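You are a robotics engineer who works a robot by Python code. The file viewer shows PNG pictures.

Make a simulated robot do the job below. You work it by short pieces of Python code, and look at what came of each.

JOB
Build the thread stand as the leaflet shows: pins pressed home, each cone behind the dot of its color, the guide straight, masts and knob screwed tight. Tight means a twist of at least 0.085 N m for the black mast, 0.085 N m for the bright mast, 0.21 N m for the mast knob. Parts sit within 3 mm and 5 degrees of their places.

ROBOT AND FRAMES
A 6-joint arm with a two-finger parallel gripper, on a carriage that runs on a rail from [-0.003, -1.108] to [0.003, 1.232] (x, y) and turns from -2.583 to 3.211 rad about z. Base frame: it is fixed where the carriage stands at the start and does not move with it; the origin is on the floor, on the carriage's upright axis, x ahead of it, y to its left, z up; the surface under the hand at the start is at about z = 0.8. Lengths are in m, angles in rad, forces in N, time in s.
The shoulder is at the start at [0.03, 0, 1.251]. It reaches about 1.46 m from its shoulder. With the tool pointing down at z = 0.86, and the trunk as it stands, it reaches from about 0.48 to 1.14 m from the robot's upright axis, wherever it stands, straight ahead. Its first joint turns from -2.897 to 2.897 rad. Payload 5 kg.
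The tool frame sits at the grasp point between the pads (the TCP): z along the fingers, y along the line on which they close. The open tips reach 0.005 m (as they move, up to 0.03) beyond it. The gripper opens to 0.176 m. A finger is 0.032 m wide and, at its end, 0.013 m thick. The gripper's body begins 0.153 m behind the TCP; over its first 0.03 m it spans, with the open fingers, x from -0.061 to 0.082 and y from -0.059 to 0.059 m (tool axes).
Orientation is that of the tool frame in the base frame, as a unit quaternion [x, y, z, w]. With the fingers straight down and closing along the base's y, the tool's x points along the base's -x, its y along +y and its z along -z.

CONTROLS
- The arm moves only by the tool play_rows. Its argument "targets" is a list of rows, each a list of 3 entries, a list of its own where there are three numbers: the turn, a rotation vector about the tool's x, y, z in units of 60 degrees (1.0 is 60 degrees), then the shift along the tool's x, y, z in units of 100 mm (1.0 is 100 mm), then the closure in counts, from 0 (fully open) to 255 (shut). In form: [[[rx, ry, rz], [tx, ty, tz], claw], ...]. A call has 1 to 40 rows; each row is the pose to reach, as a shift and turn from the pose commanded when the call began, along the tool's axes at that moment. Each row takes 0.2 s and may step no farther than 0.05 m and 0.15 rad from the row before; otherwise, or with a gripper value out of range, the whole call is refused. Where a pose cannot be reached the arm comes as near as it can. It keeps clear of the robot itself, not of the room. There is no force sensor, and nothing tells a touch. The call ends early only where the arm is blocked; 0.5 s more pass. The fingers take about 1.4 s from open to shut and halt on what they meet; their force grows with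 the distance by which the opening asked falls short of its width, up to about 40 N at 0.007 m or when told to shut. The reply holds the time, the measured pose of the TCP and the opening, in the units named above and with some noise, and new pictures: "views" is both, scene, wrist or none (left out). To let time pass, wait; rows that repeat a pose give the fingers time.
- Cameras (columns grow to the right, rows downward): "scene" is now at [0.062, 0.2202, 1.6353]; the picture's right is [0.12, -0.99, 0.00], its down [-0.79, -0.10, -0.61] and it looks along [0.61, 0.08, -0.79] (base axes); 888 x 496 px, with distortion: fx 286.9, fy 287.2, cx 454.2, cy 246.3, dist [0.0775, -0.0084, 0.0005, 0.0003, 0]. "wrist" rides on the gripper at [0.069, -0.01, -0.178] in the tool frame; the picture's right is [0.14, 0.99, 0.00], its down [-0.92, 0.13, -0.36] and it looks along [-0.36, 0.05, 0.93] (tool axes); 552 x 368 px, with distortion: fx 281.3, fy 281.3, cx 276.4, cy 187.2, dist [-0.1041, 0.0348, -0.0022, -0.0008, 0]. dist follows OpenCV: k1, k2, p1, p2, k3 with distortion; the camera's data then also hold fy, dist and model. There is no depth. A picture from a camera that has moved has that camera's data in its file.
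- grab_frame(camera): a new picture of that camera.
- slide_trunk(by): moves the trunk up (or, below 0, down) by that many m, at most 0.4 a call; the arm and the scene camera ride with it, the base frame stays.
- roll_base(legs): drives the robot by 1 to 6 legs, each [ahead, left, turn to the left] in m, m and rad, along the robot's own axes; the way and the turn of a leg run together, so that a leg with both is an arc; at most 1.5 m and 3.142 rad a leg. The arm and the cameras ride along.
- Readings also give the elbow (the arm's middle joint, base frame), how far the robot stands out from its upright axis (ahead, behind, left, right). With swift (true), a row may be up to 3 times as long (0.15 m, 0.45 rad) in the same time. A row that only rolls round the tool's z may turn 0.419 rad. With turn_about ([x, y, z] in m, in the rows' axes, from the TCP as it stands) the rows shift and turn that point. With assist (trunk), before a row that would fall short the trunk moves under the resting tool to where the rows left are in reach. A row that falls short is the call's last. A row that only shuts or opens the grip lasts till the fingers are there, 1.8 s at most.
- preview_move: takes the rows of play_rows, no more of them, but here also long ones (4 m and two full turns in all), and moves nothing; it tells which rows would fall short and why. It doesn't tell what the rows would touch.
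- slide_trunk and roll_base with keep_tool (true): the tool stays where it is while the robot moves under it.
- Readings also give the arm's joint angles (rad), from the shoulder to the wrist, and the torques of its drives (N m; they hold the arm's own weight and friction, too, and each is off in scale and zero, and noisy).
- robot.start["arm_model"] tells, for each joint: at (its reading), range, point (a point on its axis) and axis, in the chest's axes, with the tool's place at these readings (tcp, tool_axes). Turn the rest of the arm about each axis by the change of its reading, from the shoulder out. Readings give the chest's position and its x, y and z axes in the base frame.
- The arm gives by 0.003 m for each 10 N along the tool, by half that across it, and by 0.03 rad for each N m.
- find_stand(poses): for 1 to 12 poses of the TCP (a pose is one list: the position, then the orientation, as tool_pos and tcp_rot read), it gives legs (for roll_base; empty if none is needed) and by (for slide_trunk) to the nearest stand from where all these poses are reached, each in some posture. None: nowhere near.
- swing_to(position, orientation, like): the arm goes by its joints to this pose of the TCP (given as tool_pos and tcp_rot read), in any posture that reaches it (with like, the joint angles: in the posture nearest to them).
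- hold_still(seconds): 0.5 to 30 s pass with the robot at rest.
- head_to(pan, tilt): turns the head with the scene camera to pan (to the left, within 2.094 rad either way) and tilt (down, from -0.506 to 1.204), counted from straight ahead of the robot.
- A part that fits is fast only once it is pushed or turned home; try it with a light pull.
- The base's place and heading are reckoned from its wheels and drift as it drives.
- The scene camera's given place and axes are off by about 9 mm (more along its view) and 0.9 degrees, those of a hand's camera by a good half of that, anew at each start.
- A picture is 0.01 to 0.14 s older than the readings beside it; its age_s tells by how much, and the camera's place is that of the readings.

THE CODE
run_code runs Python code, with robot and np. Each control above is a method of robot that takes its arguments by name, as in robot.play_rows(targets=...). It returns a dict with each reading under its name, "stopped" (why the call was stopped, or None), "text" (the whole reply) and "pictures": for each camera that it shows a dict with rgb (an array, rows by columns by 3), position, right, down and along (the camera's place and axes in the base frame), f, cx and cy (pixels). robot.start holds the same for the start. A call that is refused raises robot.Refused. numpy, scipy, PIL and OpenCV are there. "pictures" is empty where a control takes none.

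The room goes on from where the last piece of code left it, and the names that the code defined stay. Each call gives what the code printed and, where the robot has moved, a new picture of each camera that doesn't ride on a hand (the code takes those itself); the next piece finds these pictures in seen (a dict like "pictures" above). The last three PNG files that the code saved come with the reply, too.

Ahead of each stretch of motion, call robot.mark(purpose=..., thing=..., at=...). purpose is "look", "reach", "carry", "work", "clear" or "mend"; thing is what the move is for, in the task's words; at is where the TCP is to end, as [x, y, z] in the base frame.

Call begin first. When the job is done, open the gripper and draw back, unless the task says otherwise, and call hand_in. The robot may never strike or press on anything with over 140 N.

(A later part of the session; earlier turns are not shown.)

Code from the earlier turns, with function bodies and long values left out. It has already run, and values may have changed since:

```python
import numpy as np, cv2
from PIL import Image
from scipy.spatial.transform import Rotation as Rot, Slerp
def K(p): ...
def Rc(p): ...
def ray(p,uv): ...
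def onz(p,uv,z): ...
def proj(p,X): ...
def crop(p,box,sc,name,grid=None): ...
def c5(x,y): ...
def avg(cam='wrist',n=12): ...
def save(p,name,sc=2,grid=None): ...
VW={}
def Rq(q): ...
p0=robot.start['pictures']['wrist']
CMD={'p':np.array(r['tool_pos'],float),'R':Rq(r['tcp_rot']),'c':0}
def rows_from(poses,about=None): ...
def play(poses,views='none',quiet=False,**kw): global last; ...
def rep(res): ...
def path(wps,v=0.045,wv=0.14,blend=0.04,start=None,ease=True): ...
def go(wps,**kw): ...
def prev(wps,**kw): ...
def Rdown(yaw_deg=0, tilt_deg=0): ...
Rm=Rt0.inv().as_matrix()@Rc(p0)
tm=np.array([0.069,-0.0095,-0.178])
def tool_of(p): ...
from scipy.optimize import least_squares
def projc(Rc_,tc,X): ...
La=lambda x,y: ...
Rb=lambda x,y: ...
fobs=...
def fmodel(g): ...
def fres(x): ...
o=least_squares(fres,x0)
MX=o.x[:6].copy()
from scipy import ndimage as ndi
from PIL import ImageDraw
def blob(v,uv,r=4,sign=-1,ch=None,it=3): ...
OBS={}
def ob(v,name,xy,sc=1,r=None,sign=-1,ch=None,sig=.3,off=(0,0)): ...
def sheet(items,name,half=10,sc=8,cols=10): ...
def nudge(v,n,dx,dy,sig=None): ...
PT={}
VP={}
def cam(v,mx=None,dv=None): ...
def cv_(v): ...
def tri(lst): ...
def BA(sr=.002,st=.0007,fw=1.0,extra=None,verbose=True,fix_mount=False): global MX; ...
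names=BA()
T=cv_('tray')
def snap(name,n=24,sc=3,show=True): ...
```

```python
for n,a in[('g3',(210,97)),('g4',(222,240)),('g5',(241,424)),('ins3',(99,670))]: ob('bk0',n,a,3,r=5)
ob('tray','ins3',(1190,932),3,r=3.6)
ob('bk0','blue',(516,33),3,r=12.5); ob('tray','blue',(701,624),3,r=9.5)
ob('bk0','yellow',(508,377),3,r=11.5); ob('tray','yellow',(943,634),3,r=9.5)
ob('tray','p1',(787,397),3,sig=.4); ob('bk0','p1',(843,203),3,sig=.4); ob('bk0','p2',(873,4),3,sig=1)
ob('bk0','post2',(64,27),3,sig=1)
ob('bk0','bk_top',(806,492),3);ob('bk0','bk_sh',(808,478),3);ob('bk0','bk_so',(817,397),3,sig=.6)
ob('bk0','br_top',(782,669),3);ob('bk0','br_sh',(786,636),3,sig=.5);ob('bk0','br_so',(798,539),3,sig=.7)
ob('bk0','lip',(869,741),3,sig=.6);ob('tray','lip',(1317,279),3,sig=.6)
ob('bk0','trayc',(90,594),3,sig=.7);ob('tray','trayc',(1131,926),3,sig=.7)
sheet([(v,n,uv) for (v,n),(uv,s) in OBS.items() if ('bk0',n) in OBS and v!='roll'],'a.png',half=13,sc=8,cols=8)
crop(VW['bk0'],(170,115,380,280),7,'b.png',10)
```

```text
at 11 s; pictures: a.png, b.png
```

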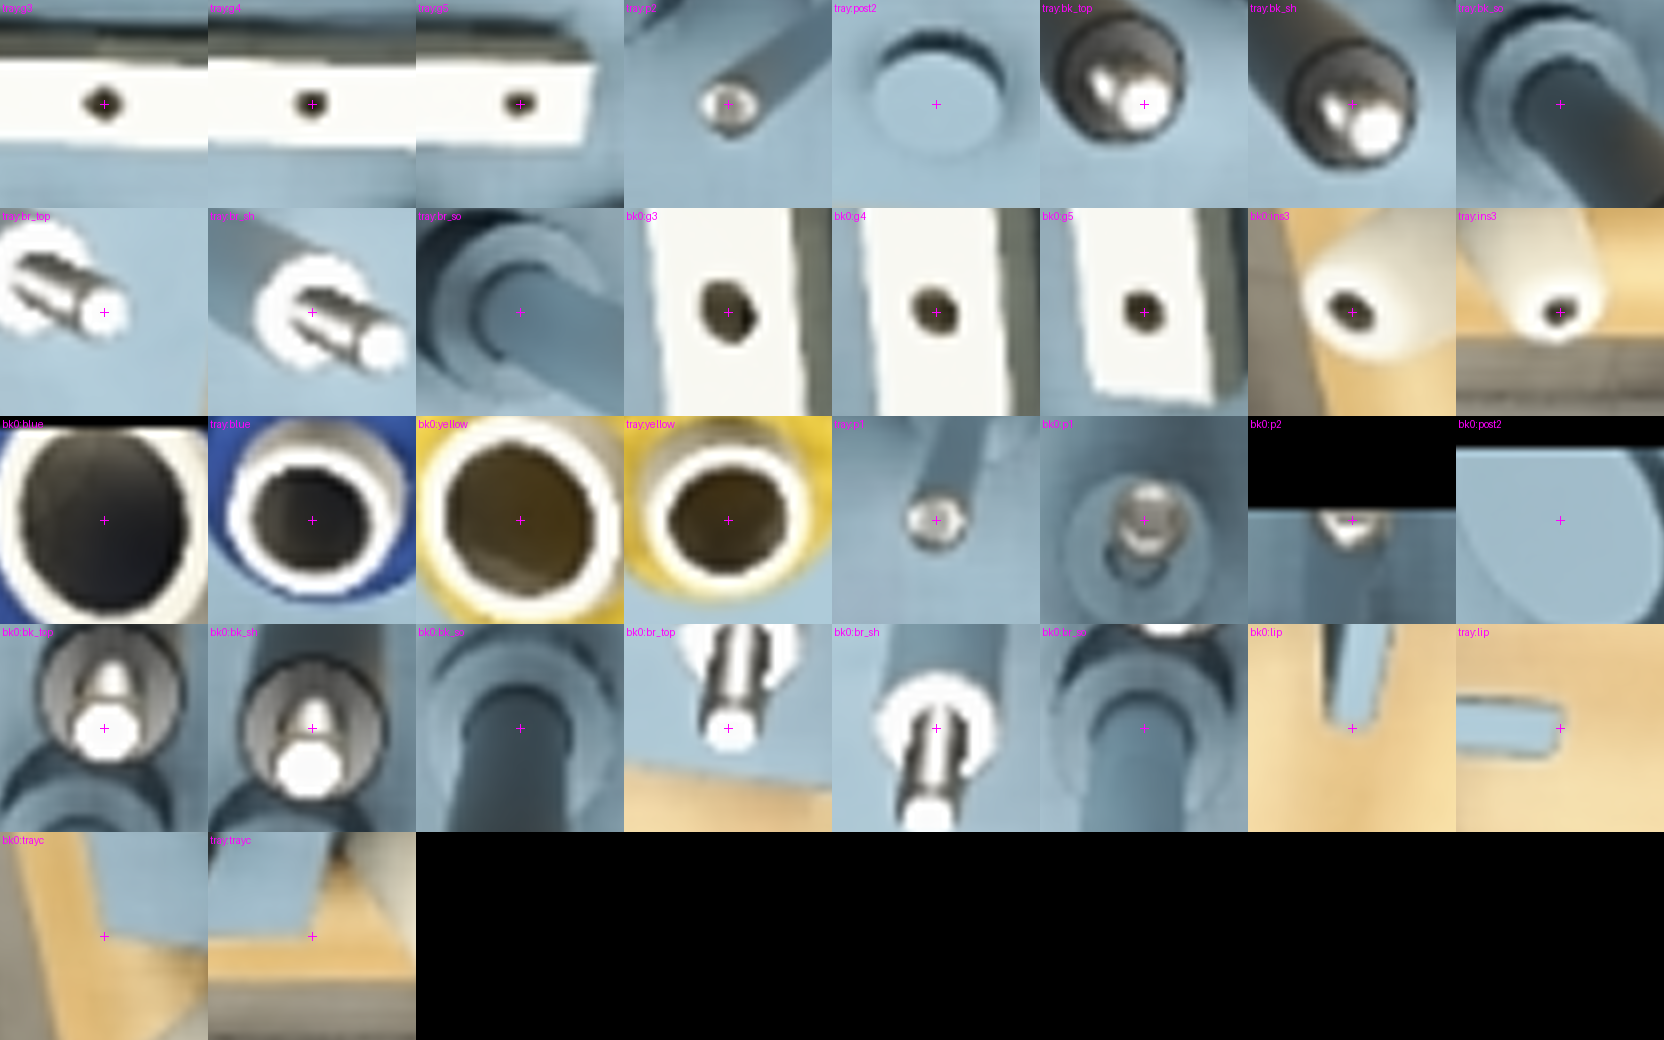

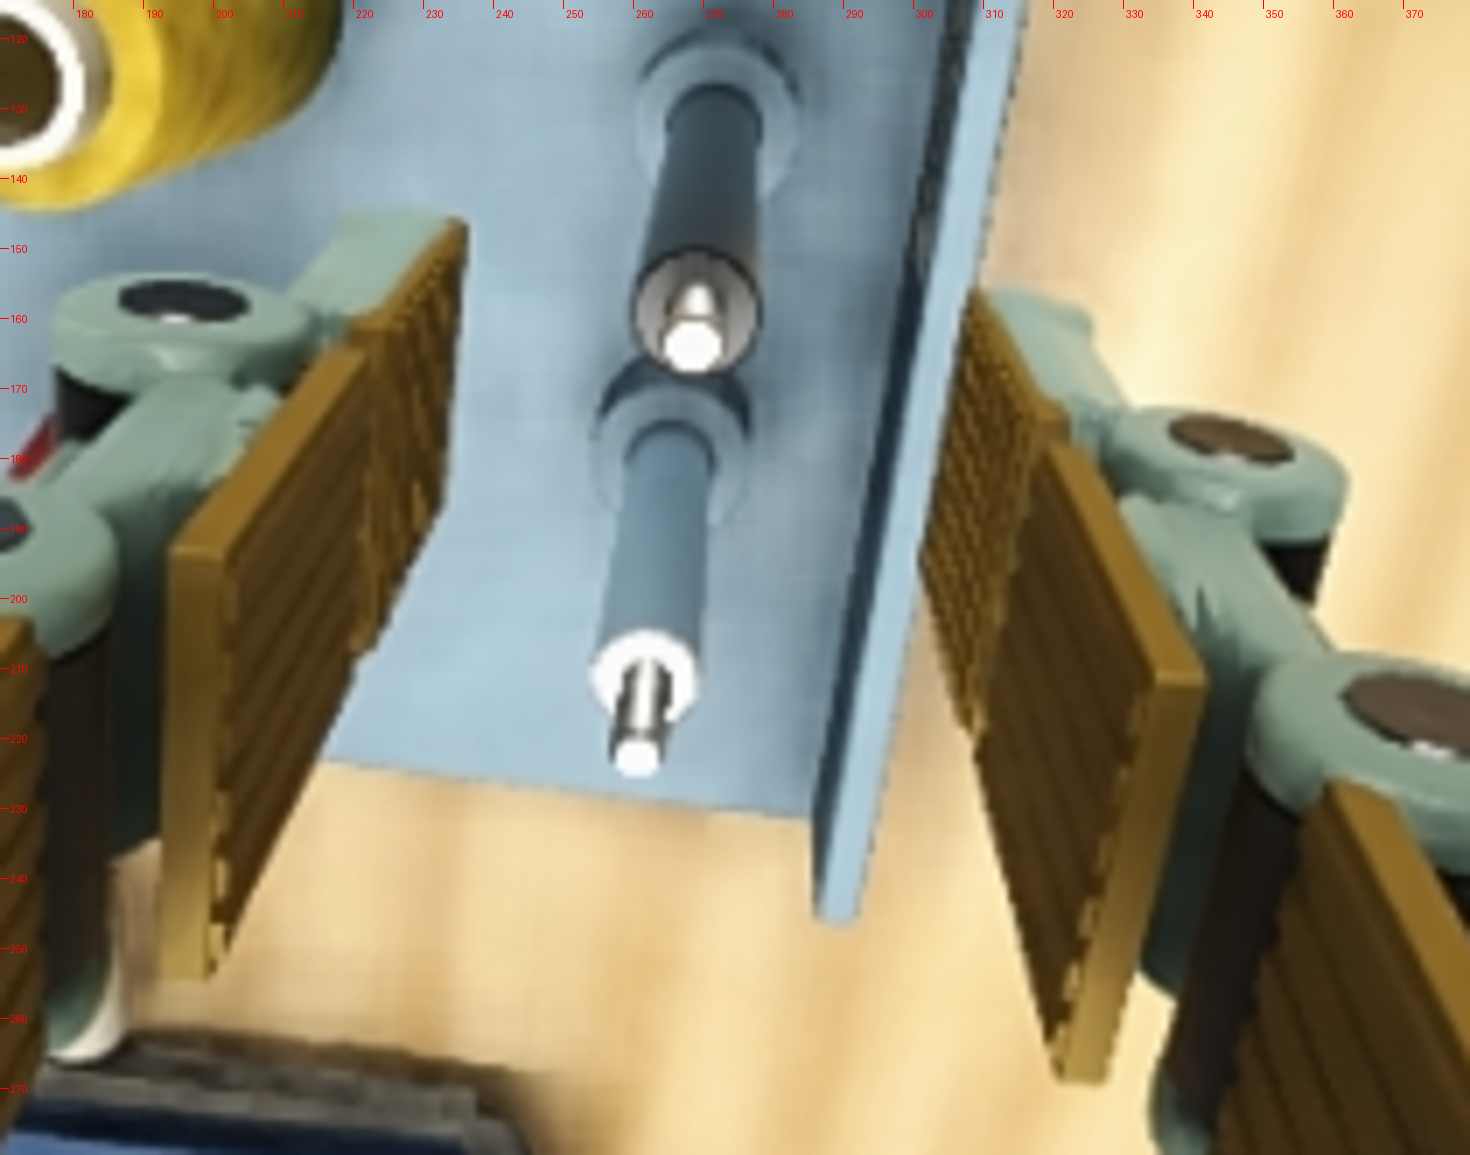

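```python
nudge('bk0','p1',4,-4);nudge('bk0','bk_top',2,3);nudge('bk0','bk_sh',2,0);nudge('bk0','bk_so',-2,6);nudge('bk0','br_top',1,2);nudge('bk0','br_so',0,8);nudge('bk0','post2',4,0)
nudge('tray','lip',0,4);nudge('tray','trayc',-4,-3);nudge('bk0','trayc',2,-3)
names=BA()
for n in names:
    if n[0]!='L': print(n,PT[n])
def toolcam():
    R=Rot.from_rotvec(MX[:3]).as_matrix()@Rm
    return dict(p0,position=tm+MX[3:],right=R[:,0],down=R[:,1],along=R[:,2])
def onplane(p,uv,n,d):
    r_=ray(p,uv); o_=np.array(p['position']); n=np.array(n,float); t=(d-o_@n)/(r_@n); return (o_+r_*t[:,None]).squeeze()
TC=toolcam(); B=lambda x,y:(170+x/7-.5,115+y/7-.5)
for nm,a,hx in[('Ltip+',(468,222),1),('Ltip-',(443,510),-1),('Rtip+',(971,288),1),('Rtip-',(917,560),-1),('Lprox+',(220,552),1),('Lprox-',(210,978),-1),('Rprox+',(1157,682),1),('Rprox-',(1062,1080),-1)]:
    print(nm,onplane(TC,B(*a),[1,0,0],.0152*hx))
print(onplane(TC,B(182,301),[1,0,0],.0168),onplane(TC,B(1232,440),[1,0,0],.0168), onplane(TC,La(506,205),[1,0,0],.0168),onplane(TC,Rb(732,307),[1,0,0],.0168))
```

```text
mount [ 3.5159 -0.5746  1.8246 -4.2681  6.0854  5.3423] sd [1.66 2.07 1.3  0.39 0.38 1.02] tipdz -2.65 cost 82.6 83
bk0 [ 0.6 -0.3 -1.2 -0.  -0.8  0.3] rms 0.48 []
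leaf [-1.  -0.2  0.2  0.2 -0.7  0.2] rms 0.16 []
roll [ 1.3  0.3 -1.7  0.3  0.6 -0. ] rms 5.05 [('p3', [-0.7, 22.5])]
tray [-0.1 -0.   1.3 -0.4  1.  -0.6] rms 0.23 []
g1 [0.9678 0.3282 0.8236]
g2 [0.9683 0.4084 0.8236]
g3 [0.9692 0.4639 0.823 ]
g4 [0.9695 0.5193 0.823 ]
g5 [0.9696 0.5998 0.8233]
ins2 [0.9203 0.4066 0.8526]
ins1 [1.0313 0.2191 0.8441]
green [0.8069 0.3439 0.9199]
p4 [0.7065 0.3293 0.9492]
p2 [0.7065 0.4299 0.9481]
post1 [1.0336 0.343  0.8129]
post2 [1.0342 0.4433 0.8129]
p3 [0.6927 0.409  1.0212]
bk_top [0.7072 0.5549 0.9728]
bk_sh [0.7071 0.5551 0.9568]
bk_so [0.7074 0.556  0.8238]
br_top [0.7077 0.6209 0.9512]
br_sh [0.7078 0.6208 0.9266]
br_so [0.7077 0.6219 0.8275]
ins3 [1.0476 0.731  0.8428]
blue [0.8076 0.4442 0.9192]
yellow [0.8069 0.5444 0.9221]
p1 [0.707  0.4797 0.9475]
lip [0.6619 0.7117 0.8454]
trayc [1.0998 0.7206 0.7835]
Ltip+ [ 0.0152 -0.0266  0.0281]
Ltip- [-0.0152 -0.026   0.0233]
Rtip+ [0.0152 0.0265 0.0291]
Rtip- [-0.0152  0.0257  0.0265]
Lprox+ [ 0.0152 -0.0294 -0.0626]
Lprox- [-0.0152 -0.0288 -0.0638]
Rprox+ [ 0.0152  0.0285 -0.0642]
Rprox- [-0.0152  0.0288 -0.0639]
[ 0.0168 -0.0441 -0.0176] [ 0.0168  0.0437 -0.0174] [ 0.0168 -0.1052 -0.0426] [ 0.0168  0.1053 -0.0424]
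at 11 s; pictures: none, as the robot has not moved
```

```python
OBS[('roll','p1')]=OBS.pop(('roll','p3')); PT.pop('p3'); OBS.pop(('bk0','trayc'))
names=BA(); print(PT['bk_top'],PT['bk_sh'],PT['bk_so'],PT['p1'])
def W2C(w): return float(np.clip(255*(1-w/0.1765),0,255))
def grip(c,n=1,**kw): return play([(CMD['p'],CMD['R'],c)]*n,**kw)
g=np.r_[PT['bk_sh'][:2]*.85+PT['bk_so'][:2]*.15,0.943]
robot.mark(purpose='reach',thing='black mast',at=list(map(float,g)))
ps=path([(np.r_[g[:2],1.0],None,None),(g,None,W2C(.032))],v=.03)
play(ps+[(g,ps[-1][1],255)])
snap('bk1')
```

```text
mount [ 3.2904 -0.9177  1.5266 -4.2195  6.0204  5.3916] sd [1.6  2.03 1.24 0.38 0.37 0.99] tipdz -2.62 cost 19.2 83
bk0 [ 0.5 -0.1 -1.4 -0.  -0.9  0.4] rms 0.52 []
leaf [-1.  -0.2  0.3  0.2 -0.7  0.2] rms 0.16 []
roll [ 1.1 -0.8 -0.8  0.   0.7 -0.1] rms 0.24 []
tray [-0.1  1.1  1.3 -0.2  0.9 -0.5] rms 0.17 []
[0.7072 0.5546 0.9738] [0.7071 0.5549 0.9578] [0.7074 0.5558 0.825 ] [0.707  0.4797 0.9487]
t 13.1 pos [0.7066 0.5558 0.9426] err mm [-0.5  0.8 -0.4] mrad [-4.2 -1.4  2.8] w 0.0166 q [-0.162, 0.745, 0.0, 2.028, -0.012, 0.368, -1.398] tq [1.63, -59.42, 0.65, -7.12, 0.21, 0.36, -0.22]
bk1 cam-derived err mm [-0.2  1.9  0.4] mrad [-2.1 -0.7  3.5]
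at 13 s; pictures: scene, w.png
```

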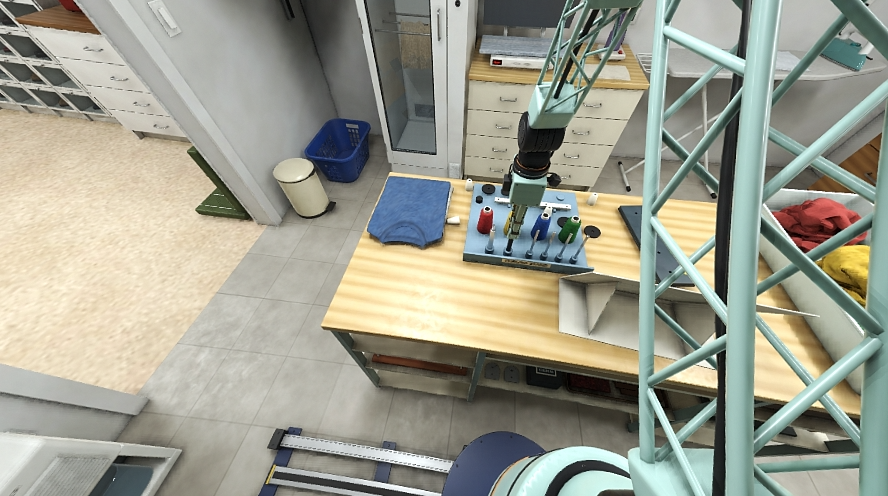

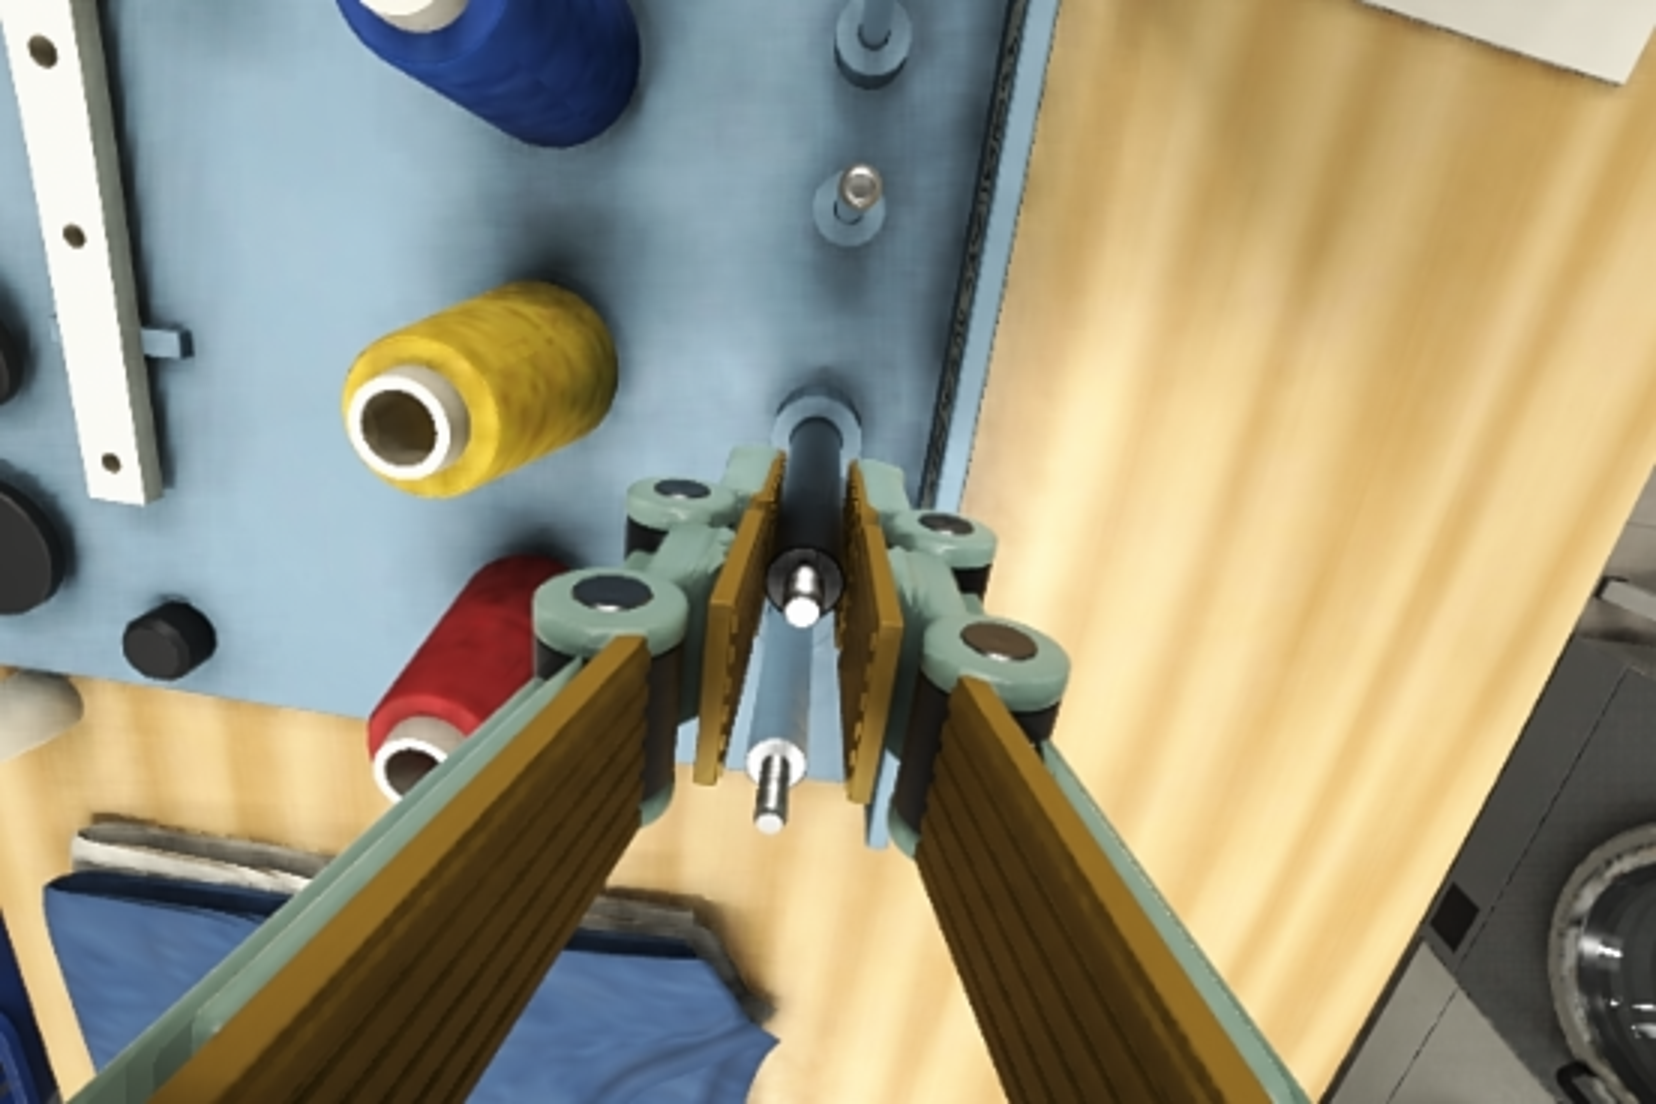

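```python
for n,a in[('g3',(42,51)),('g4',(74,236)),('g5',(111,462))]: ob('bk1',n,a,3,r=7)
ob('bk1','yellow',(399,425),3,r=15.5); ob('bk1','p1',(860,186),3,sig=.4); ob('bk1','br_top',(769,822),3); ob('bk1','br_sh',(776,763),3,sig=.5); ob('bk1','bk_so',(816,441),3,sig=.8); ob('bk1','lip',(877,849),3,sig=.7)
ob('bk1','leafc',(1620,84),3,sig=.5); ob('bk0','leafc',(1459,111),3,sig=.5)
for v,l in[('tray',[('s1',(800,351)),('s2',(695,347))]),('bk0',[('s1',(839,214)),('s2',(858,82))]),('bk1',[('s1',(850,208)),('s2',(873,37))])]:
    for n,a in l: ob(v,n,a,3,sig=.7)
BA()
crop(VW['bk1'],(235,125,305,290),7,'a.png',10)
for n,a in[('h4',(335,327)),('h3',(350,423)),('h2',(370,535)),('h1',(382,604))]: ob('roll',n,a,2,r=4.5)
ob('roll','dg',(295,424),2,r=7.5,sign=1,ch=(0,1,-1)); ob('roll','dr',(319,535),2,r=7.5,sign=1,ch=(1,-.5,-.5)); ob('roll','db',(335,604),2,r=7,sign=1,ch=(-1,0,1))
for n in['h4','h3','h2','h1','dg','dr','db']: print(n,onz(cv_('roll'),OBS[('roll',n)][0],.815))
print(onz(cv_('roll'),(355/2-.5,490/2-.5),.83))
crop(VW['roll'],(115,120,235,325),6,'b.png',10)
```

```text
mount [ 2.3955 -1.9122  1.0814 -4.0211  5.8306  5.2203] sd [1.44 1.78 1.18 0.35 0.33 0.96] tipdz -2.84 cost 25.0 108
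bk0 [ 0.9 -1.1 -0.9 -0.  -0.2  0.8] rms 0.49 []
bk1 [-0.1  1.2 -1.7  0.1 -1.4 -0.5] rms 0.22 []
leaf [-0.8 -0.4  0.5  0.2 -0.6  0.2] rms 0.17 []
roll [ 1.3 -0.8 -0.2  0.   0.8 -0.2] rms 0.25 []
tray [-0.   1.2  1.7 -0.3  1.6 -0.3] rms 0.17 []
h4 [0.706 0.026 0.815]
h3 [0.786  0.0383 0.815 ]
h2 [0.8957 0.0556 0.815 ]
h1 [0.9756 0.0677 0.815 ]
dg [ 0.7934 -0.0077  0.815 ]
dr [0.9032 0.0094 0.815 ]
db [0.9832 0.0218 0.815 ]
[0.8387 0.0468 0.83  ]
at 13 s; pictures: a.png, b.png
```

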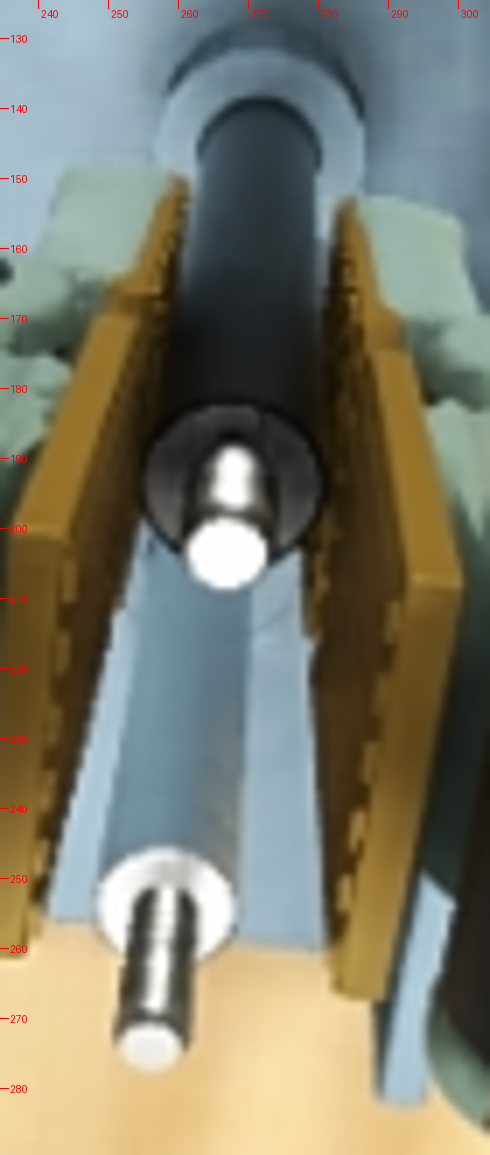

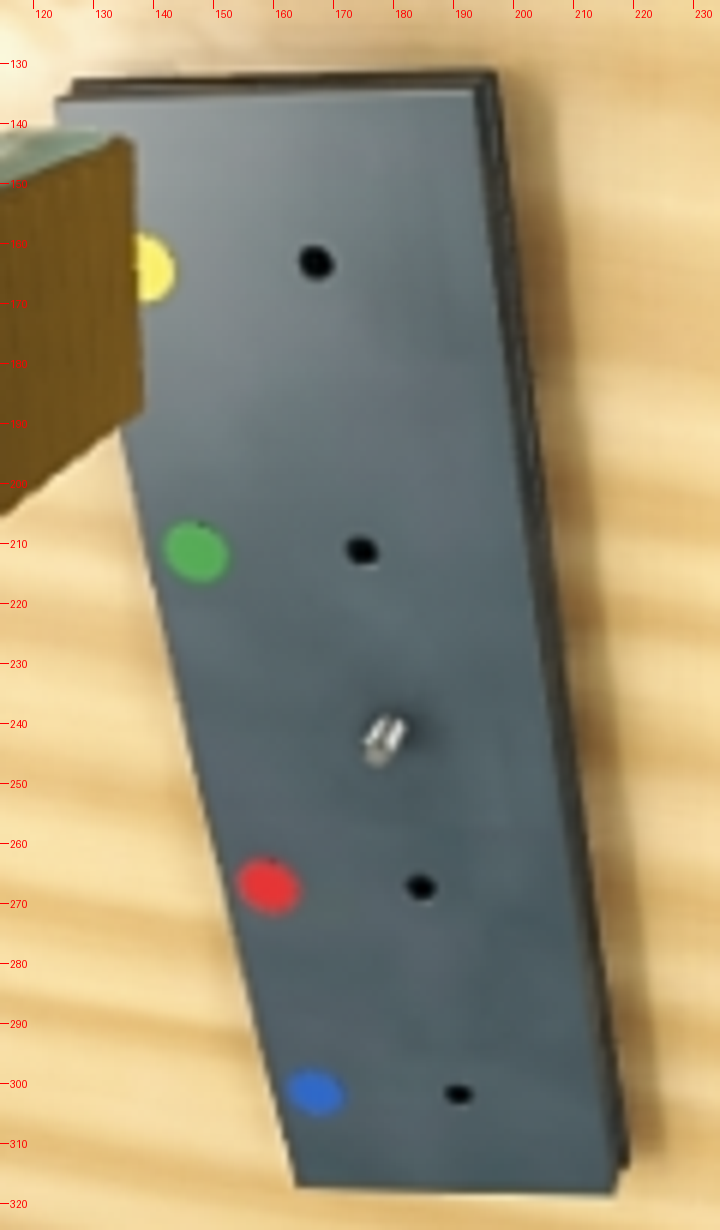

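```python
TC=toolcam(); A_=lambda x,y:(235+x/7-.5,125+y/7-.5)
def tool_est(v):
    t,R=tool_of(VW[v]); dv=VP.get(v,np.zeros(6)); return t+dv[3:],Rot.from_rotvec(dv[:3])*R
t,R=tool_est('bk1'); print(t,[R.inv().apply(PT[n]-t) for n in('bk_top','bk_sh','bk_so')])
print(onplane(TC,A_(226,553),[0,0,1],-.0315),onplane(TC,A_(234,484),[0,0,1],-.0155))
g=CMD['p'].copy(); tgt=np.array([0.839,0.047,1.01])
wps=[(g+[0,0,.05],None,None),(g+[0,0,.18],Rdown(95),None),([0.80,0.24,1.12],Rdown(125),None),([0.839,0.047,1.08],Rdown(138),None),(tgt,None,None)]
prev(wps)
robot.mark(purpose='carry',thing='black mast',at=list(map(float,tgt)))
go(wps,blend=.07)
snap('bk2')
```

```text
[0.7071 0.5555 0.9429] [array([ 0.0001, -0.0001, -0.031 ]), array([-0.0003, -0.    , -0.015 ]), array([-0.0012, -0.0002,  0.1145])]
[ 0.0002 -0.0003 -0.0315] [-0.0005 -0.0001 -0.0155]
18 every row is in reach
t 17.3 pos [0.8371 0.0476 1.0109] err mm [-1.9  0.6  0.9] mrad [-2.6 -1.2  1. ] w 0.0166 q [0.461, 0.871, 0.0, 1.459, 0.0, 0.812, -2.866] tq [0.38, -71.65, 0.8, -15.02, 0.3, 0.33, -0.31]
bk2 cam-derived err mm [-0.3  0.8 -0.3] mrad [1.3 0.3 0.2]
at 17 s; pictures: scene, w.png
```

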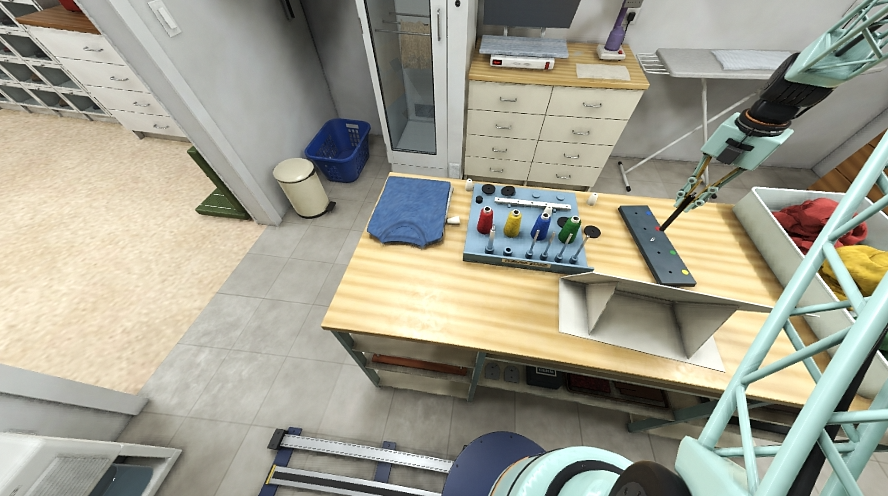

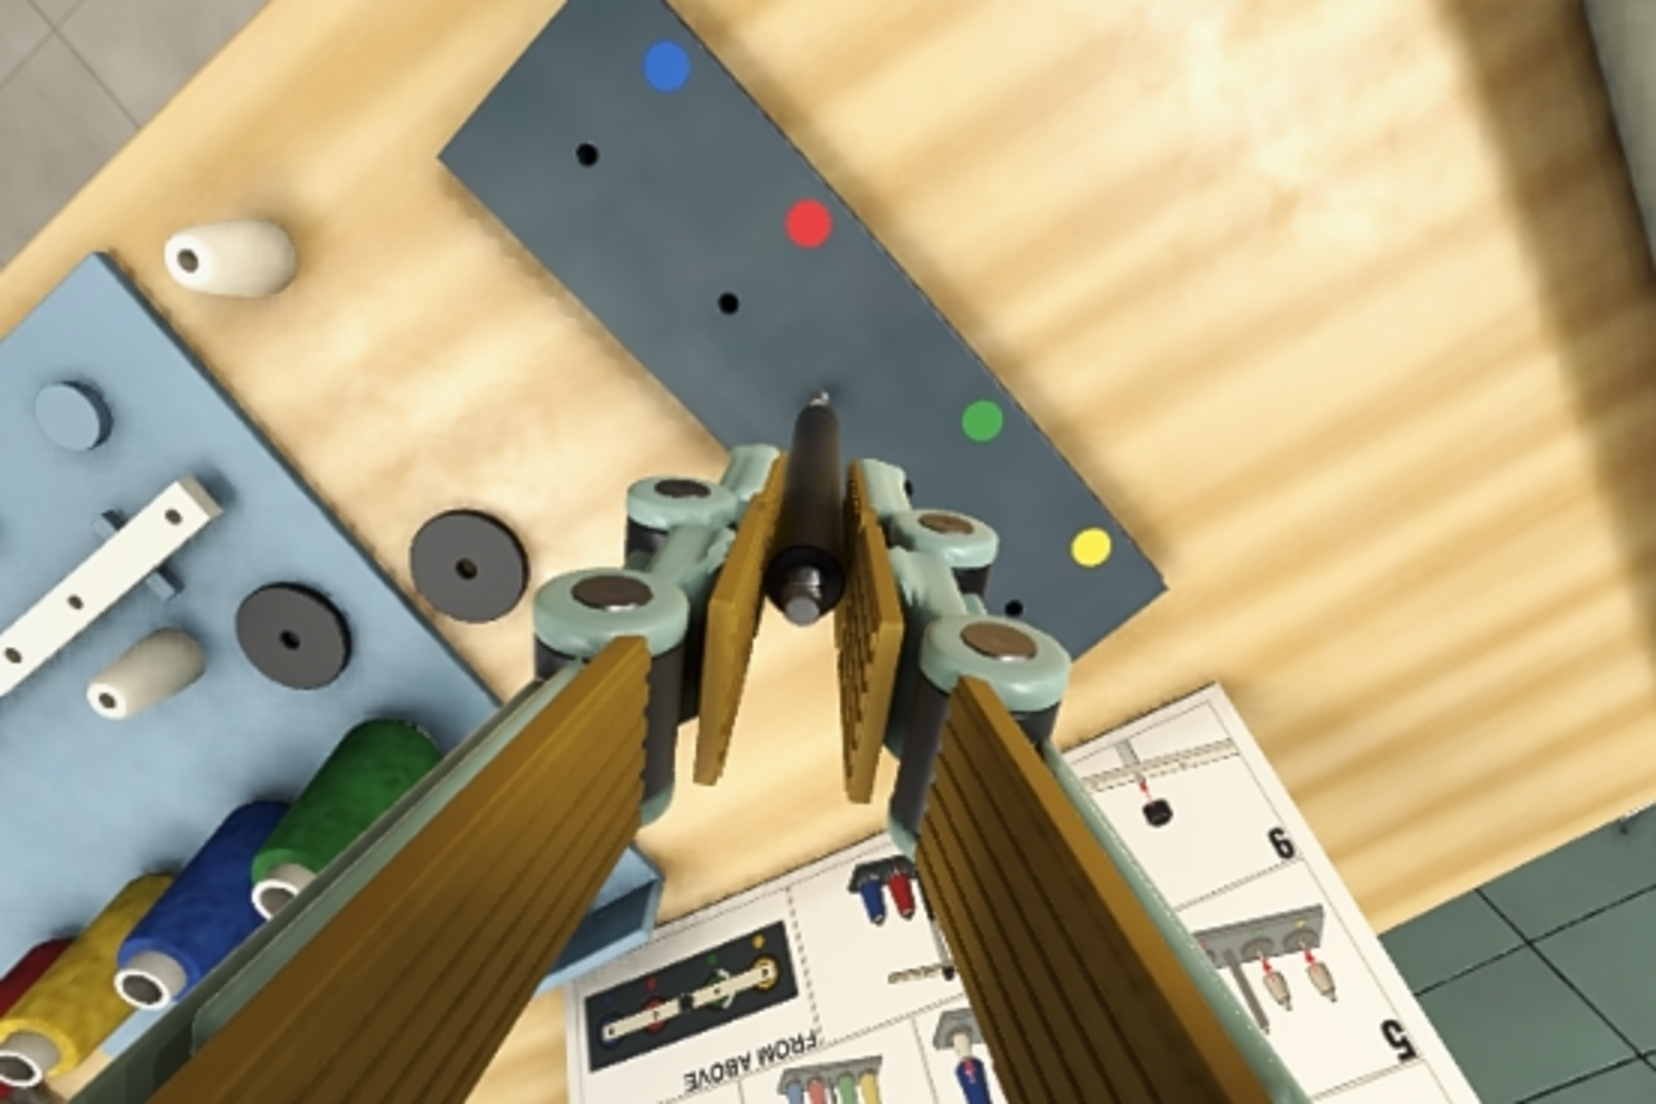

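```python
v='bk2'
for n,a in[('h1',(587,154)),('h2',(728,303))]: ob(v,n,a,3,r=6)
ob(v,'h4',(1014,608),3,r=4.5)
CH={'dg':(-.5,1,-.5),'dr':(1,-.5,-.5),'db':(-1,0,1),'dy':(.5,.5,-1)}
for n,a in[('db',(666,66)),('dr',(808,224)),('dg',(982,421)),('dy',(1091,547))]: ob(v,n,a,3,r=10,sign=1,ch=CH[n],sig=.2)
for n,a in[('ins1',(188,261)),('ins2',(107,701)),('g1',(173,516)),('g2',(75,602))]: ob(v,n,a,3,r=5)
ob(v,'g3',(13,655),3,sig=.5)
ob(v,'post1',(66,416),3,sig=.6); ob(v,'blue',(141,989),3,r=9,sig=.5)
ob(v,'Lk',(1157,812),3,r=7.5); ob(v,'Ly',(758,941),3,r=4,sign=1,ch=(1,1,-1)); ob(v,'Lb1',(798,964),3,sig=.7); ob(v,'Lb4',(782,921),3,sig=.7);ob(v,'Lb3',(583,998),3,sig=.7);ob(v,'Lb2',(590,1073),3,sig=.7)
ob(v,'pcFL',(437,157),3,sig=.5); ob('roll','pcFL',(614,1195),6,off=(115,120),sig=.5)
ob(v,'pcNR',(1168,589),3,sig=.6); ob('roll','pcNR',(55,98),6,off=(115,120),sig=.6)
BA()
for n in['h1','h2','h4','dg','dr','db','pcFL','pcNR','g1','g5','ins1','ins2','green','blue','yellow']: print(n,PT[n])
print(np.linalg.norm(PT['h1']-PT['h4']),np.linalg.norm(PT['h1']-PT['h2']),np.linalg.norm(PT['g1']-PT['g5']))
p=dict(VW[v]); p['rgb']=255*(VW[v]['rgb']/255)**.6
crop(p,(245,120,295,215),12,'a.png',5)
crop(seen['scene'],(630,190,700,260),12,'b.png',5)
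```

```text
mount [ 2.5926 -2.1623  1.1538 -3.958   5.8898  5.3372] sd [1.19 1.33 1.01 0.3  0.28 0.89] tipdz -2.73 cost 54.0 142
bk0 [ 0.7 -0.8 -1.1 -0.2 -0.3  0.6] rms 0.48 []
bk1 [-0.1  1.4 -1.8 -0.1 -1.5 -0.5] rms 0.22 []
bk2 [ 1.2 -0.4 -0.6  0.1 -0.4  0.5] rms 2.14 [('Lb1', [0.7, 9.8])]
leaf [-0.3 -0.5  0.6  0.2 -0.3  0.3] rms 0.29 []
roll [ 1.7 -0.5  0.6  0.2  1.2 -0.1] rms 0.24 []
tray [ 0.1  1.2  1.5 -0.2  1.5 -0.8] rms 0.19 []
h1 [0.9716 0.0696 0.8192]
h2 [0.8925 0.0574 0.8189]
h4 [0.7047 0.0281 0.8193]
dg [ 0.791  -0.005   0.8197]
dr [0.8997 0.0119 0.8194]
db [0.9788 0.0242 0.8193]
pcFL [1.0069 0.1204 0.8189]
pcNR [ 0.6716 -0.0383  0.8184]
g1 [0.9668 0.3299 0.8253]
g5 [0.9676 0.6002 0.826 ]
ins1 [1.0306 0.2211 0.8454]
ins2 [0.919  0.4079 0.8546]
green [0.8067 0.3452 0.9206]
blue [0.807  0.4453 0.9207]
yellow [0.8064 0.545  0.9233]
0.2700566187905826 0.07999265072986513 0.2702957215529879
at 17 s; pictures: a.png, b.png
```

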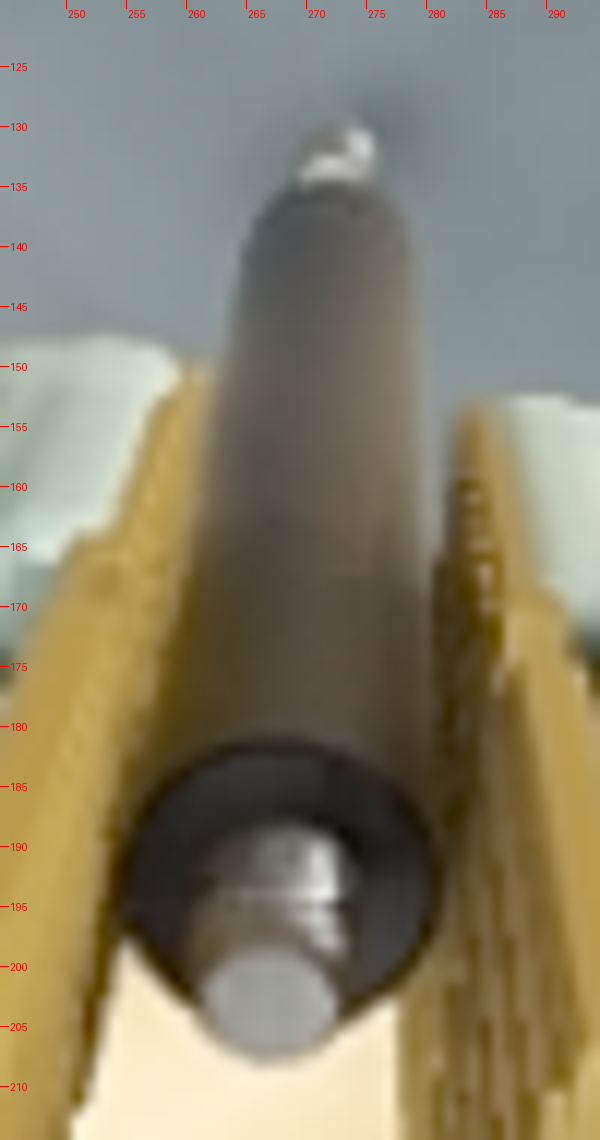

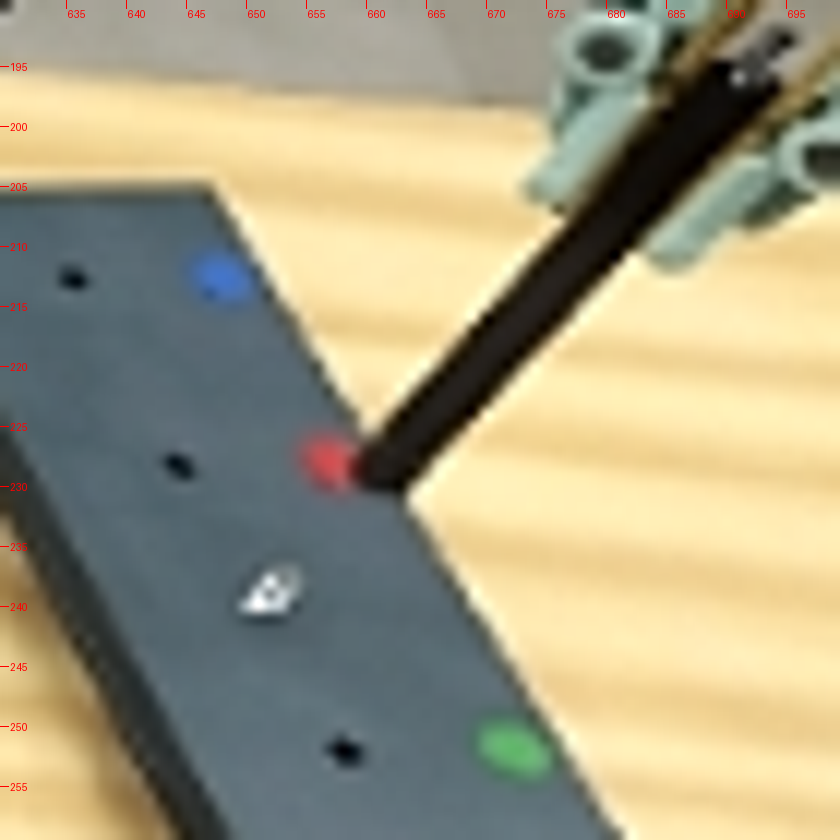

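```python
OBS.pop(('bk2','Lb1')); BA(verbose=False)
VW['S']=avg('scene',10)
def plate_from(h1,h4,z=None):
    global PC,PU,PV,HOLE,ZP
    PC=(h1+h4)/2; PU=(h1-h4); PU[2]=0; PU/=np.linalg.norm(PU); PV=np.array([-PU[1],PU[0],0]); ZP=PC[2]
    HOLE={'h1':PC+.135*PU,'h2':PC+.055*PU,'h3':PC-.055*PU,'h4':PC-.135*PU}
plate_from(PT['h1'],PT['h4']); print(PC,np.degrees(np.arctan2(PU[1],PU[0])),[(n,(PT[n]-PC)@np.c_[PU,PV]) for n in('dg','dr','db','h2')])
Sp=dict(VW['S']); P3=dict(HOLE); P3.update({n:PT[n] for n in['dg','dr','db','green','blue','yellow','g1','g3','g5','ins1','ins2','ins3']}); P3['dy']=PT['db']-.27*PU
init={n:proj(Sp,P3[n]) for n in P3}; off=np.array([635.2,212.5])-init['h1']; print(off)
so={}
for n in P3:
    o2=off if n[0] in'hd' else np.array([0,0])
    so[n]=init[n]+o2
sheet([('S',n,so[n]) for n in so],'a.png',half=8,sc=10,cols=9)
```

```text
mount [ 2.7156 -1.966   1.2089 -3.9883  5.9175  5.3332] sd [1.19 1.33 1.01 0.3  0.28 0.89] tipdz -2.72 cost 28.3 140
[0.8382 0.0488 0.8191] 8.838578805664639 [('dg', array([-0.0549, -0.046 ])), ('dr', array([ 0.0552, -0.046 ])), ('db', array([ 0.1352, -0.046 ])), ('h2', array([0.055 , 0.0001]))]
[-0.1374  5.8448]
at 17 s; pictures: a.png
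```

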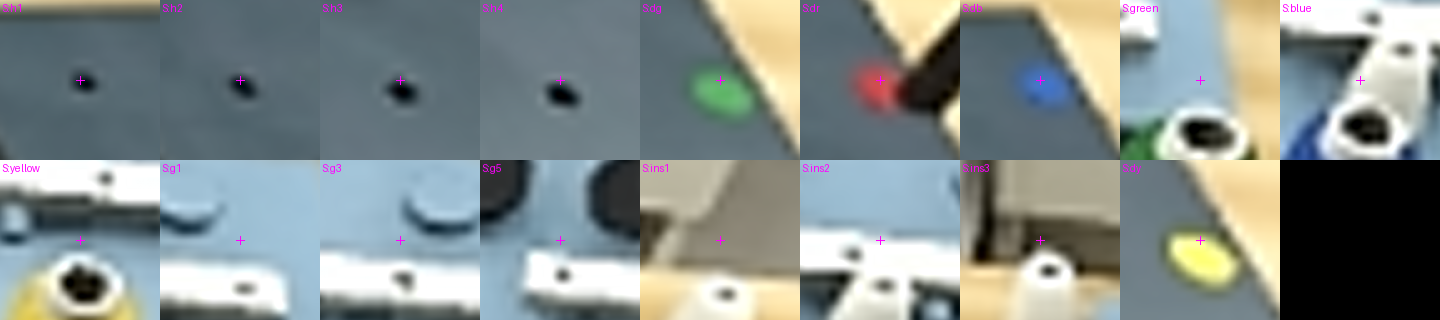

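```python
d={'h1':(2,2),'h2':(3,7),'h3':(2,11),'h4':(2,14),'dg':(3,13),'db':(3,4),'green':(6,53),'blue':(6,49),'yellow':(5,44),'g1':(5,48),'g3':(4,40),'g5':(3,34),'ins1':(6,53),'ins2':(4,45),'ins3':(9,30),'dy':(3,19)}
SO={n:so[n]+np.array(d[n])/10 for n in d}
for n in SO:
    if n[0]=='h': SO[n]=blob('S',SO[n],3)
    elif n in('green','blue','yellow'): SO[n]=blob('S',SO[n],3.2)
def fitS(x,base=None):
    base=base or Sp
    R=Rot.from_rotvec(x[:3]).as_matrix()@Rc(base); return dict(base,position=base['position']+x[3:],right=R[:,0],down=R[:,1],along=R[:,2])
s=least_squares(lambda x:np.r_[np.concatenate([proj(fitS(x),P3[n])-SO[n] for n in SO])/.15,x[:3]/.02,x[3:]/.01],np.zeros(6),x_scale=1e-3)
print(s.x,np.round(s.fun[:-6]*.15,2)); SC=fitS(s.x)
def on_vertical(p,uv,xy):
    d=ray(p,uv)[0]; o_=np.array(p['position']); t=((np.array(xy)-o_[:2])@d[:2])/(d[:2]@d[:2]); return o_+t*d
t,R=tool_est('bk2'); print('tool',t,(R*CMD['R'].inv()).as_rotvec())
# silhouette edge fitting
def sample(im,uv): 
    uv=np.asarray(uv); return np.stack([ndi.map_coordinates(im[...,k],[uv[...,1],uv[...,0]],order=1,mode='nearest') for k in range(3)],-1)
def edges(im,uv,nrm,rng=2.0):
    s_=np.arange(-rng-.5,rng+.51,.125); P=sample(im,uv[:,None,:]+s_[None,:,None]*nrm[:,None,:])
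    G=np.linalg.norm(P[:,8:]-P[:,:-8],axis=2); sc_=s_[4:-4]; G=ndi.gaussian_filter1d(G,2,axis=1)
    k=G.argmax(1); out=[]
    for i,kk in enumerate(k):
        wt=np.clip(G[i]-.6*G[i,kk],0,None)*(np.abs(sc_-sc_[kk])<1.2); out.append((wt*sc_).sum()/wt.sum())
    return uv+np.array(out)[:,None]*nrm, G.max(1)
def circ(c,r,ang,ax=None):
    a=np.radians(ang); P=np.c_[np.cos(a),np.sin(a),0*a]*r
    if ax is not None: P=Rot.align_vectors([ax],[[0,0,1]])[0].apply(P)
    return np.array(c)+P
def fitcirc(im,camp,c,r,ang,free='xy',rng=2.0,it=3,ax=None):
    c=np.array(c,float); ang=np.array(ang,float)
    for _ in range(it):
        uv=proj(camp,circ(c,r,ang,ax)); tg=proj(camp,circ(c,r,ang+1,ax))-uv; nr=np.c_[tg[:,1],-tg[:,0]]; nr/=np.linalg.norm(nr,axis=1,keepdims=True)
        e,G=edges(im,uv,nr,rng)
        def un(x):
            cc=c.copy(); rr=r
            for k,ch in enumerate(free):
                if ch=='r': rr=r+x[k]
                else: cc['xyz'.index(ch)]+=x[k]
            return cc,rr
        s_=least_squares(lambda x:((proj(camp,circ(*un(x),ang,ax))-e)*nr).sum(1)*np.sqrt(G/np.median(G)).clip(0,1),np.zeros(len(free)),x_scale=1e-3,loss='soft_l1',f_scale=.25)
        c,r=un(s_.x); rng=max(1.2,rng*.7)
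    return c,r,float(np.median(np.abs(s_.fun)))
def overlay(v,box,sc,name,curves,gamma=1):
    im=VW[v]['rgb'] if isinstance(v,str) else v['rgb']
    I=crop(255*(im/255)**gamma,box,sc,name); d=ImageDraw.Draw(I); cols=[(255,0,255),(0,255,0),(0,255,255),(255,0,0),(255,255,0)]
    for i,uv in enumerate(curves):
        for u in np.array(uv).reshape(-1,2):
            x,y=(u[0]-box[0]+.5)*sc,(u[1]-box[1]+.5)*sc; d.ellipse([x-1,y-1,x+1,y+1],fill=cols[i%5])
    I.save(name)
TC=toolcam(); im=VW['bk2']['rgb']; full=np.arange(0,360,10)
bot=on_vertical(SC,(661.2,228.6),t[:2]); print('mast bottom from scene',bot,t[2]-bot[2])
print('stud top',on_vertical(SC,(652.8,238.2),PC[:2]),on_vertical(cv_('roll'),(115+377/6-.5,120+752/6-.5),PC[:2]))
sh=fitcirc(im,TC,[0,0,-.0155],.008,np.arange(-100,101,8),'xyr'); print(sh)
tp=fitcirc(im,TC,[0,0,-.0315],.0033,full,'xyr'); print(tp)
bt=fitcirc(im,TC,[0,0,.135],.008,np.r_[-90:-25:5,30:91:5],'xy'); print(bt)
bt2=fitcirc(im,TC,[0,0,.135],.008,np.r_[-90:91:5],'xyr'); print(bt2)
overlay('bk2',(245,120,295,215),12,'a.png',[proj(TC,circ(c[0],c[1],full)) for c in(sh,tp,bt)]+[proj(cv_('bk2'),circ(PC,.004,full))],.6)
```

```text
[-0.0145 -0.0039  0.0094  0.0121  0.0061  0.0002] [ 0.13  0.06  0.11 -0.13 -0.03 -0.15 -0.1  -0.01 -0.05  0.04  0.23  0.13  0.06 -0.   -0.16  0.08  0.15 -0.27 -0.02  0.05  0.04  0.2   0.07  0.16
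  0.06  0.01  0.1   0.14 -0.4  -0.12 -0.18 -0.12]
tool [0.8387 0.0474 1.0101] [ 0.0024 -0.0002 -0.0004]
mast bottom from scene [0.8395 0.0483 0.8783] 0.13174601042461653
stud top [0.838  0.0485 0.8284] [0.8381 0.0486 0.8318]
(array([-0.001 , -0.0004, -0.0155]), np.float64(0.008689876178365393), 0.15850644738502978)
(array([ 0.0002, -0.0002, -0.0315]), np.float64(0.0030197446160237186), 0.16682844939640679)
(array([-0.0008, -0.0003,  0.135 ]), 0.008, 0.13619322160274436)
(array([-0.0006, -0.0003,  0.135 ]), np.float64(0.007794075839919419), 0.09186132075175595)
at 17 s; pictures: a.png
```

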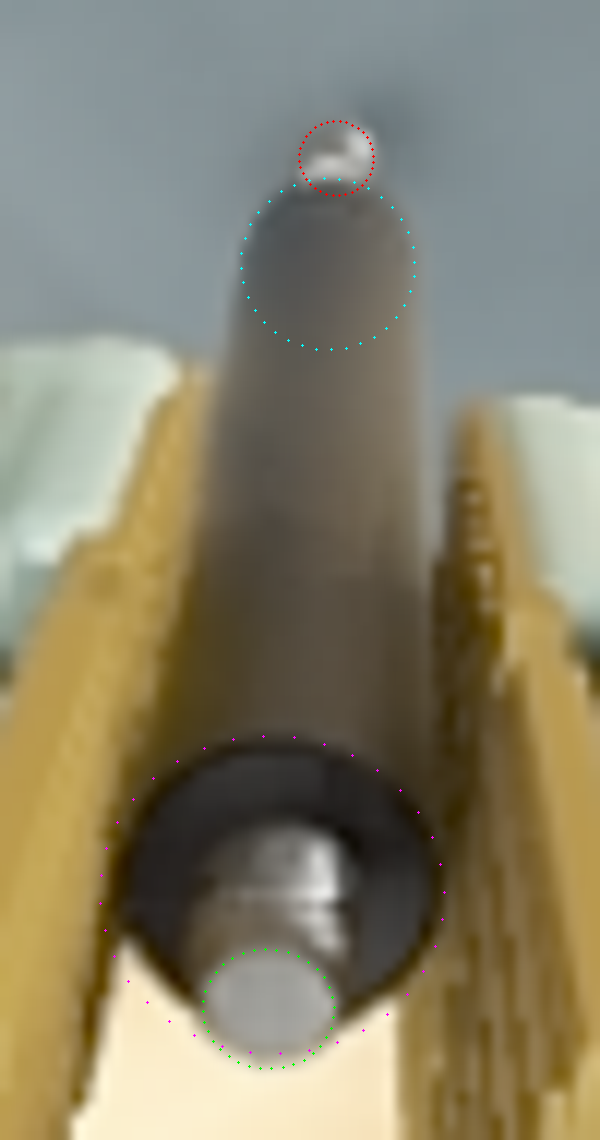

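```python
def plate_marks():
    M={h:(HOLE[h],.0039,-1,None) for h in HOLE}
    for n,u in(('db',.135),('dr',.055),('dg',-.055),('dy',-.135)): M[n]=(PC+u*PU-.046*PV+[0,0,.0003],.008,1,CH[n])
    return M
def findmark(v,X,rad,sign,ch,cp=None,maxs=4.0):
    cp=cp or cv_(v); uv=proj(cp,X); h,w_=VW[v]['rgb'].shape[:2]
    if (np.array(X)-cp['position'])@cp['along']<=0.02: return None
    rim=proj(cp,circ(X,rad,np.arange(0,360,30))); rp=np.linalg.norm(rim-uv,axis=1).max()
    if not(rp+2<uv[0]<w_-rp-3 and rp+2<uv[1]<h-rp-3): return None
    try: u=blob(v,uv,rp+2.2,sign,ch,it=4)
    except Exception: return None
    if not np.all(np.isfinite(u)) or np.linalg.norm(u-uv)>maxs: return None
    im=VW[v]['rgb']; g=lambda P:(P.mean(-1) if ch is None else P@np.array(ch,float))*sign
    inn=g(sample(im,u+(rim-uv)*.55)); out=g(sample(im,u+(rim-uv)*(1+2.0/np.linalg.norm(rim-uv,axis=1,keepdims=True))))
    c=np.median(inn)-np.median(out)
    if c<18 or inn.min()-out.max()<.45*c or out.std()>.2*c: return None
    return u
def locate(v,marks=None,sr=.003,st=.001,store=True,verbose=True):
    marks=marks or plate_marks(); VP.pop(v,None)
    for it in range(2):
        cp=cv_(v); F={n:findmark(v,*marks[n],cp=cp,maxs=5 if it==0 else 2) for n in marks}; F={n:u for n,u in F.items() if u is not None}
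        if not F: print('no marks'); return tool_est(v)
        X=np.array([marks[n][0] for n in F]); U=np.array(list(F.values()))
        s_=least_squares(lambda dv:np.r_[((projc(*cam(v,dv=dv),X)-U)/.15).ravel(),dv[:3]/sr,dv[3:]/st],np.zeros(6),x_scale=1e-3,loss='soft_l1',f_scale=2)
        VP[v]=s_.x
    if store:
        for n in F: OBS[(v,n)]=(F[n],.25)
    t,R=tool_est(v); c=VW[v]['cmd']
    if verbose: print(v,list(F),'res',np.round(np.abs(s_.fun[:-6]).max()*.15,2),'tool',t,'vs cmd mm',np.round((t-c['p'])*1e3,2),'mrad',np.round((R*c['R'].inv()).as_rotvec()*1e3,1))
    return t,R
t,R=locate('bk2'); TIP=np.array([-.0007,-.0003,.135]); e=PC-(t+R.apply(TIP)); print(e)
tg=CMD['p']+np.r_[e[:2],0.836-(t+R.apply(TIP))[2]]
robot.mark(purpose='carry',thing='black mast',at=list(map(float,tg)))
go([(tg,None,None)],v=.018)
snap('bk3',show=False); t,R=locate('bk3'); print('tip',t+R.apply(TIP),'err',(PC-(t+R.apply(TIP)))*1e3)
overlay('bk3',(245,120,295,215),10,'a.png',[proj(TC,circ(TIP,.008,full)),proj(cv_('bk3'),circ(PC,.004,full))],.6)
```

```text
bk2 ['h1', 'h2', 'db', 'dr', 'dg', 'dy'] res 0.06 tool [0.8387 0.0476 1.0098] vs cmd mm [-0.32  0.59 -0.24] mrad [ 1.3 -0.2 -0.4]
[-0.0002  0.0004 -0.0557]
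t 18.6 pos [0.8373 0.0482 0.9709] err mm [-1.5  0.8 -0.3] mrad [-0. -0.  1.] w 0.0166 q [0.461, 0.911, 0.0, 1.466, 0.0, 0.764, -2.866] tq [0.94, -73.92, 1.26, -14.29, 0.29, 0.48, -0.2]
bk3 cam-derived err mm [-2.8  1.   0.2] mrad [0.3 1.5 1.5]
bk3 ['h1', 'h2', 'db', 'dr', 'dg', 'dy'] res 0.08 tool [0.8382 0.0477 0.97  ] vs cmd mm [-0.65  0.35 -1.21] mrad [ 0.2 -0.5 -1.2]
tip [0.8379 0.0484 0.835 ] err [  0.2845   0.3819 -15.9225]
at 19 s; pictures: scene, a.png
```

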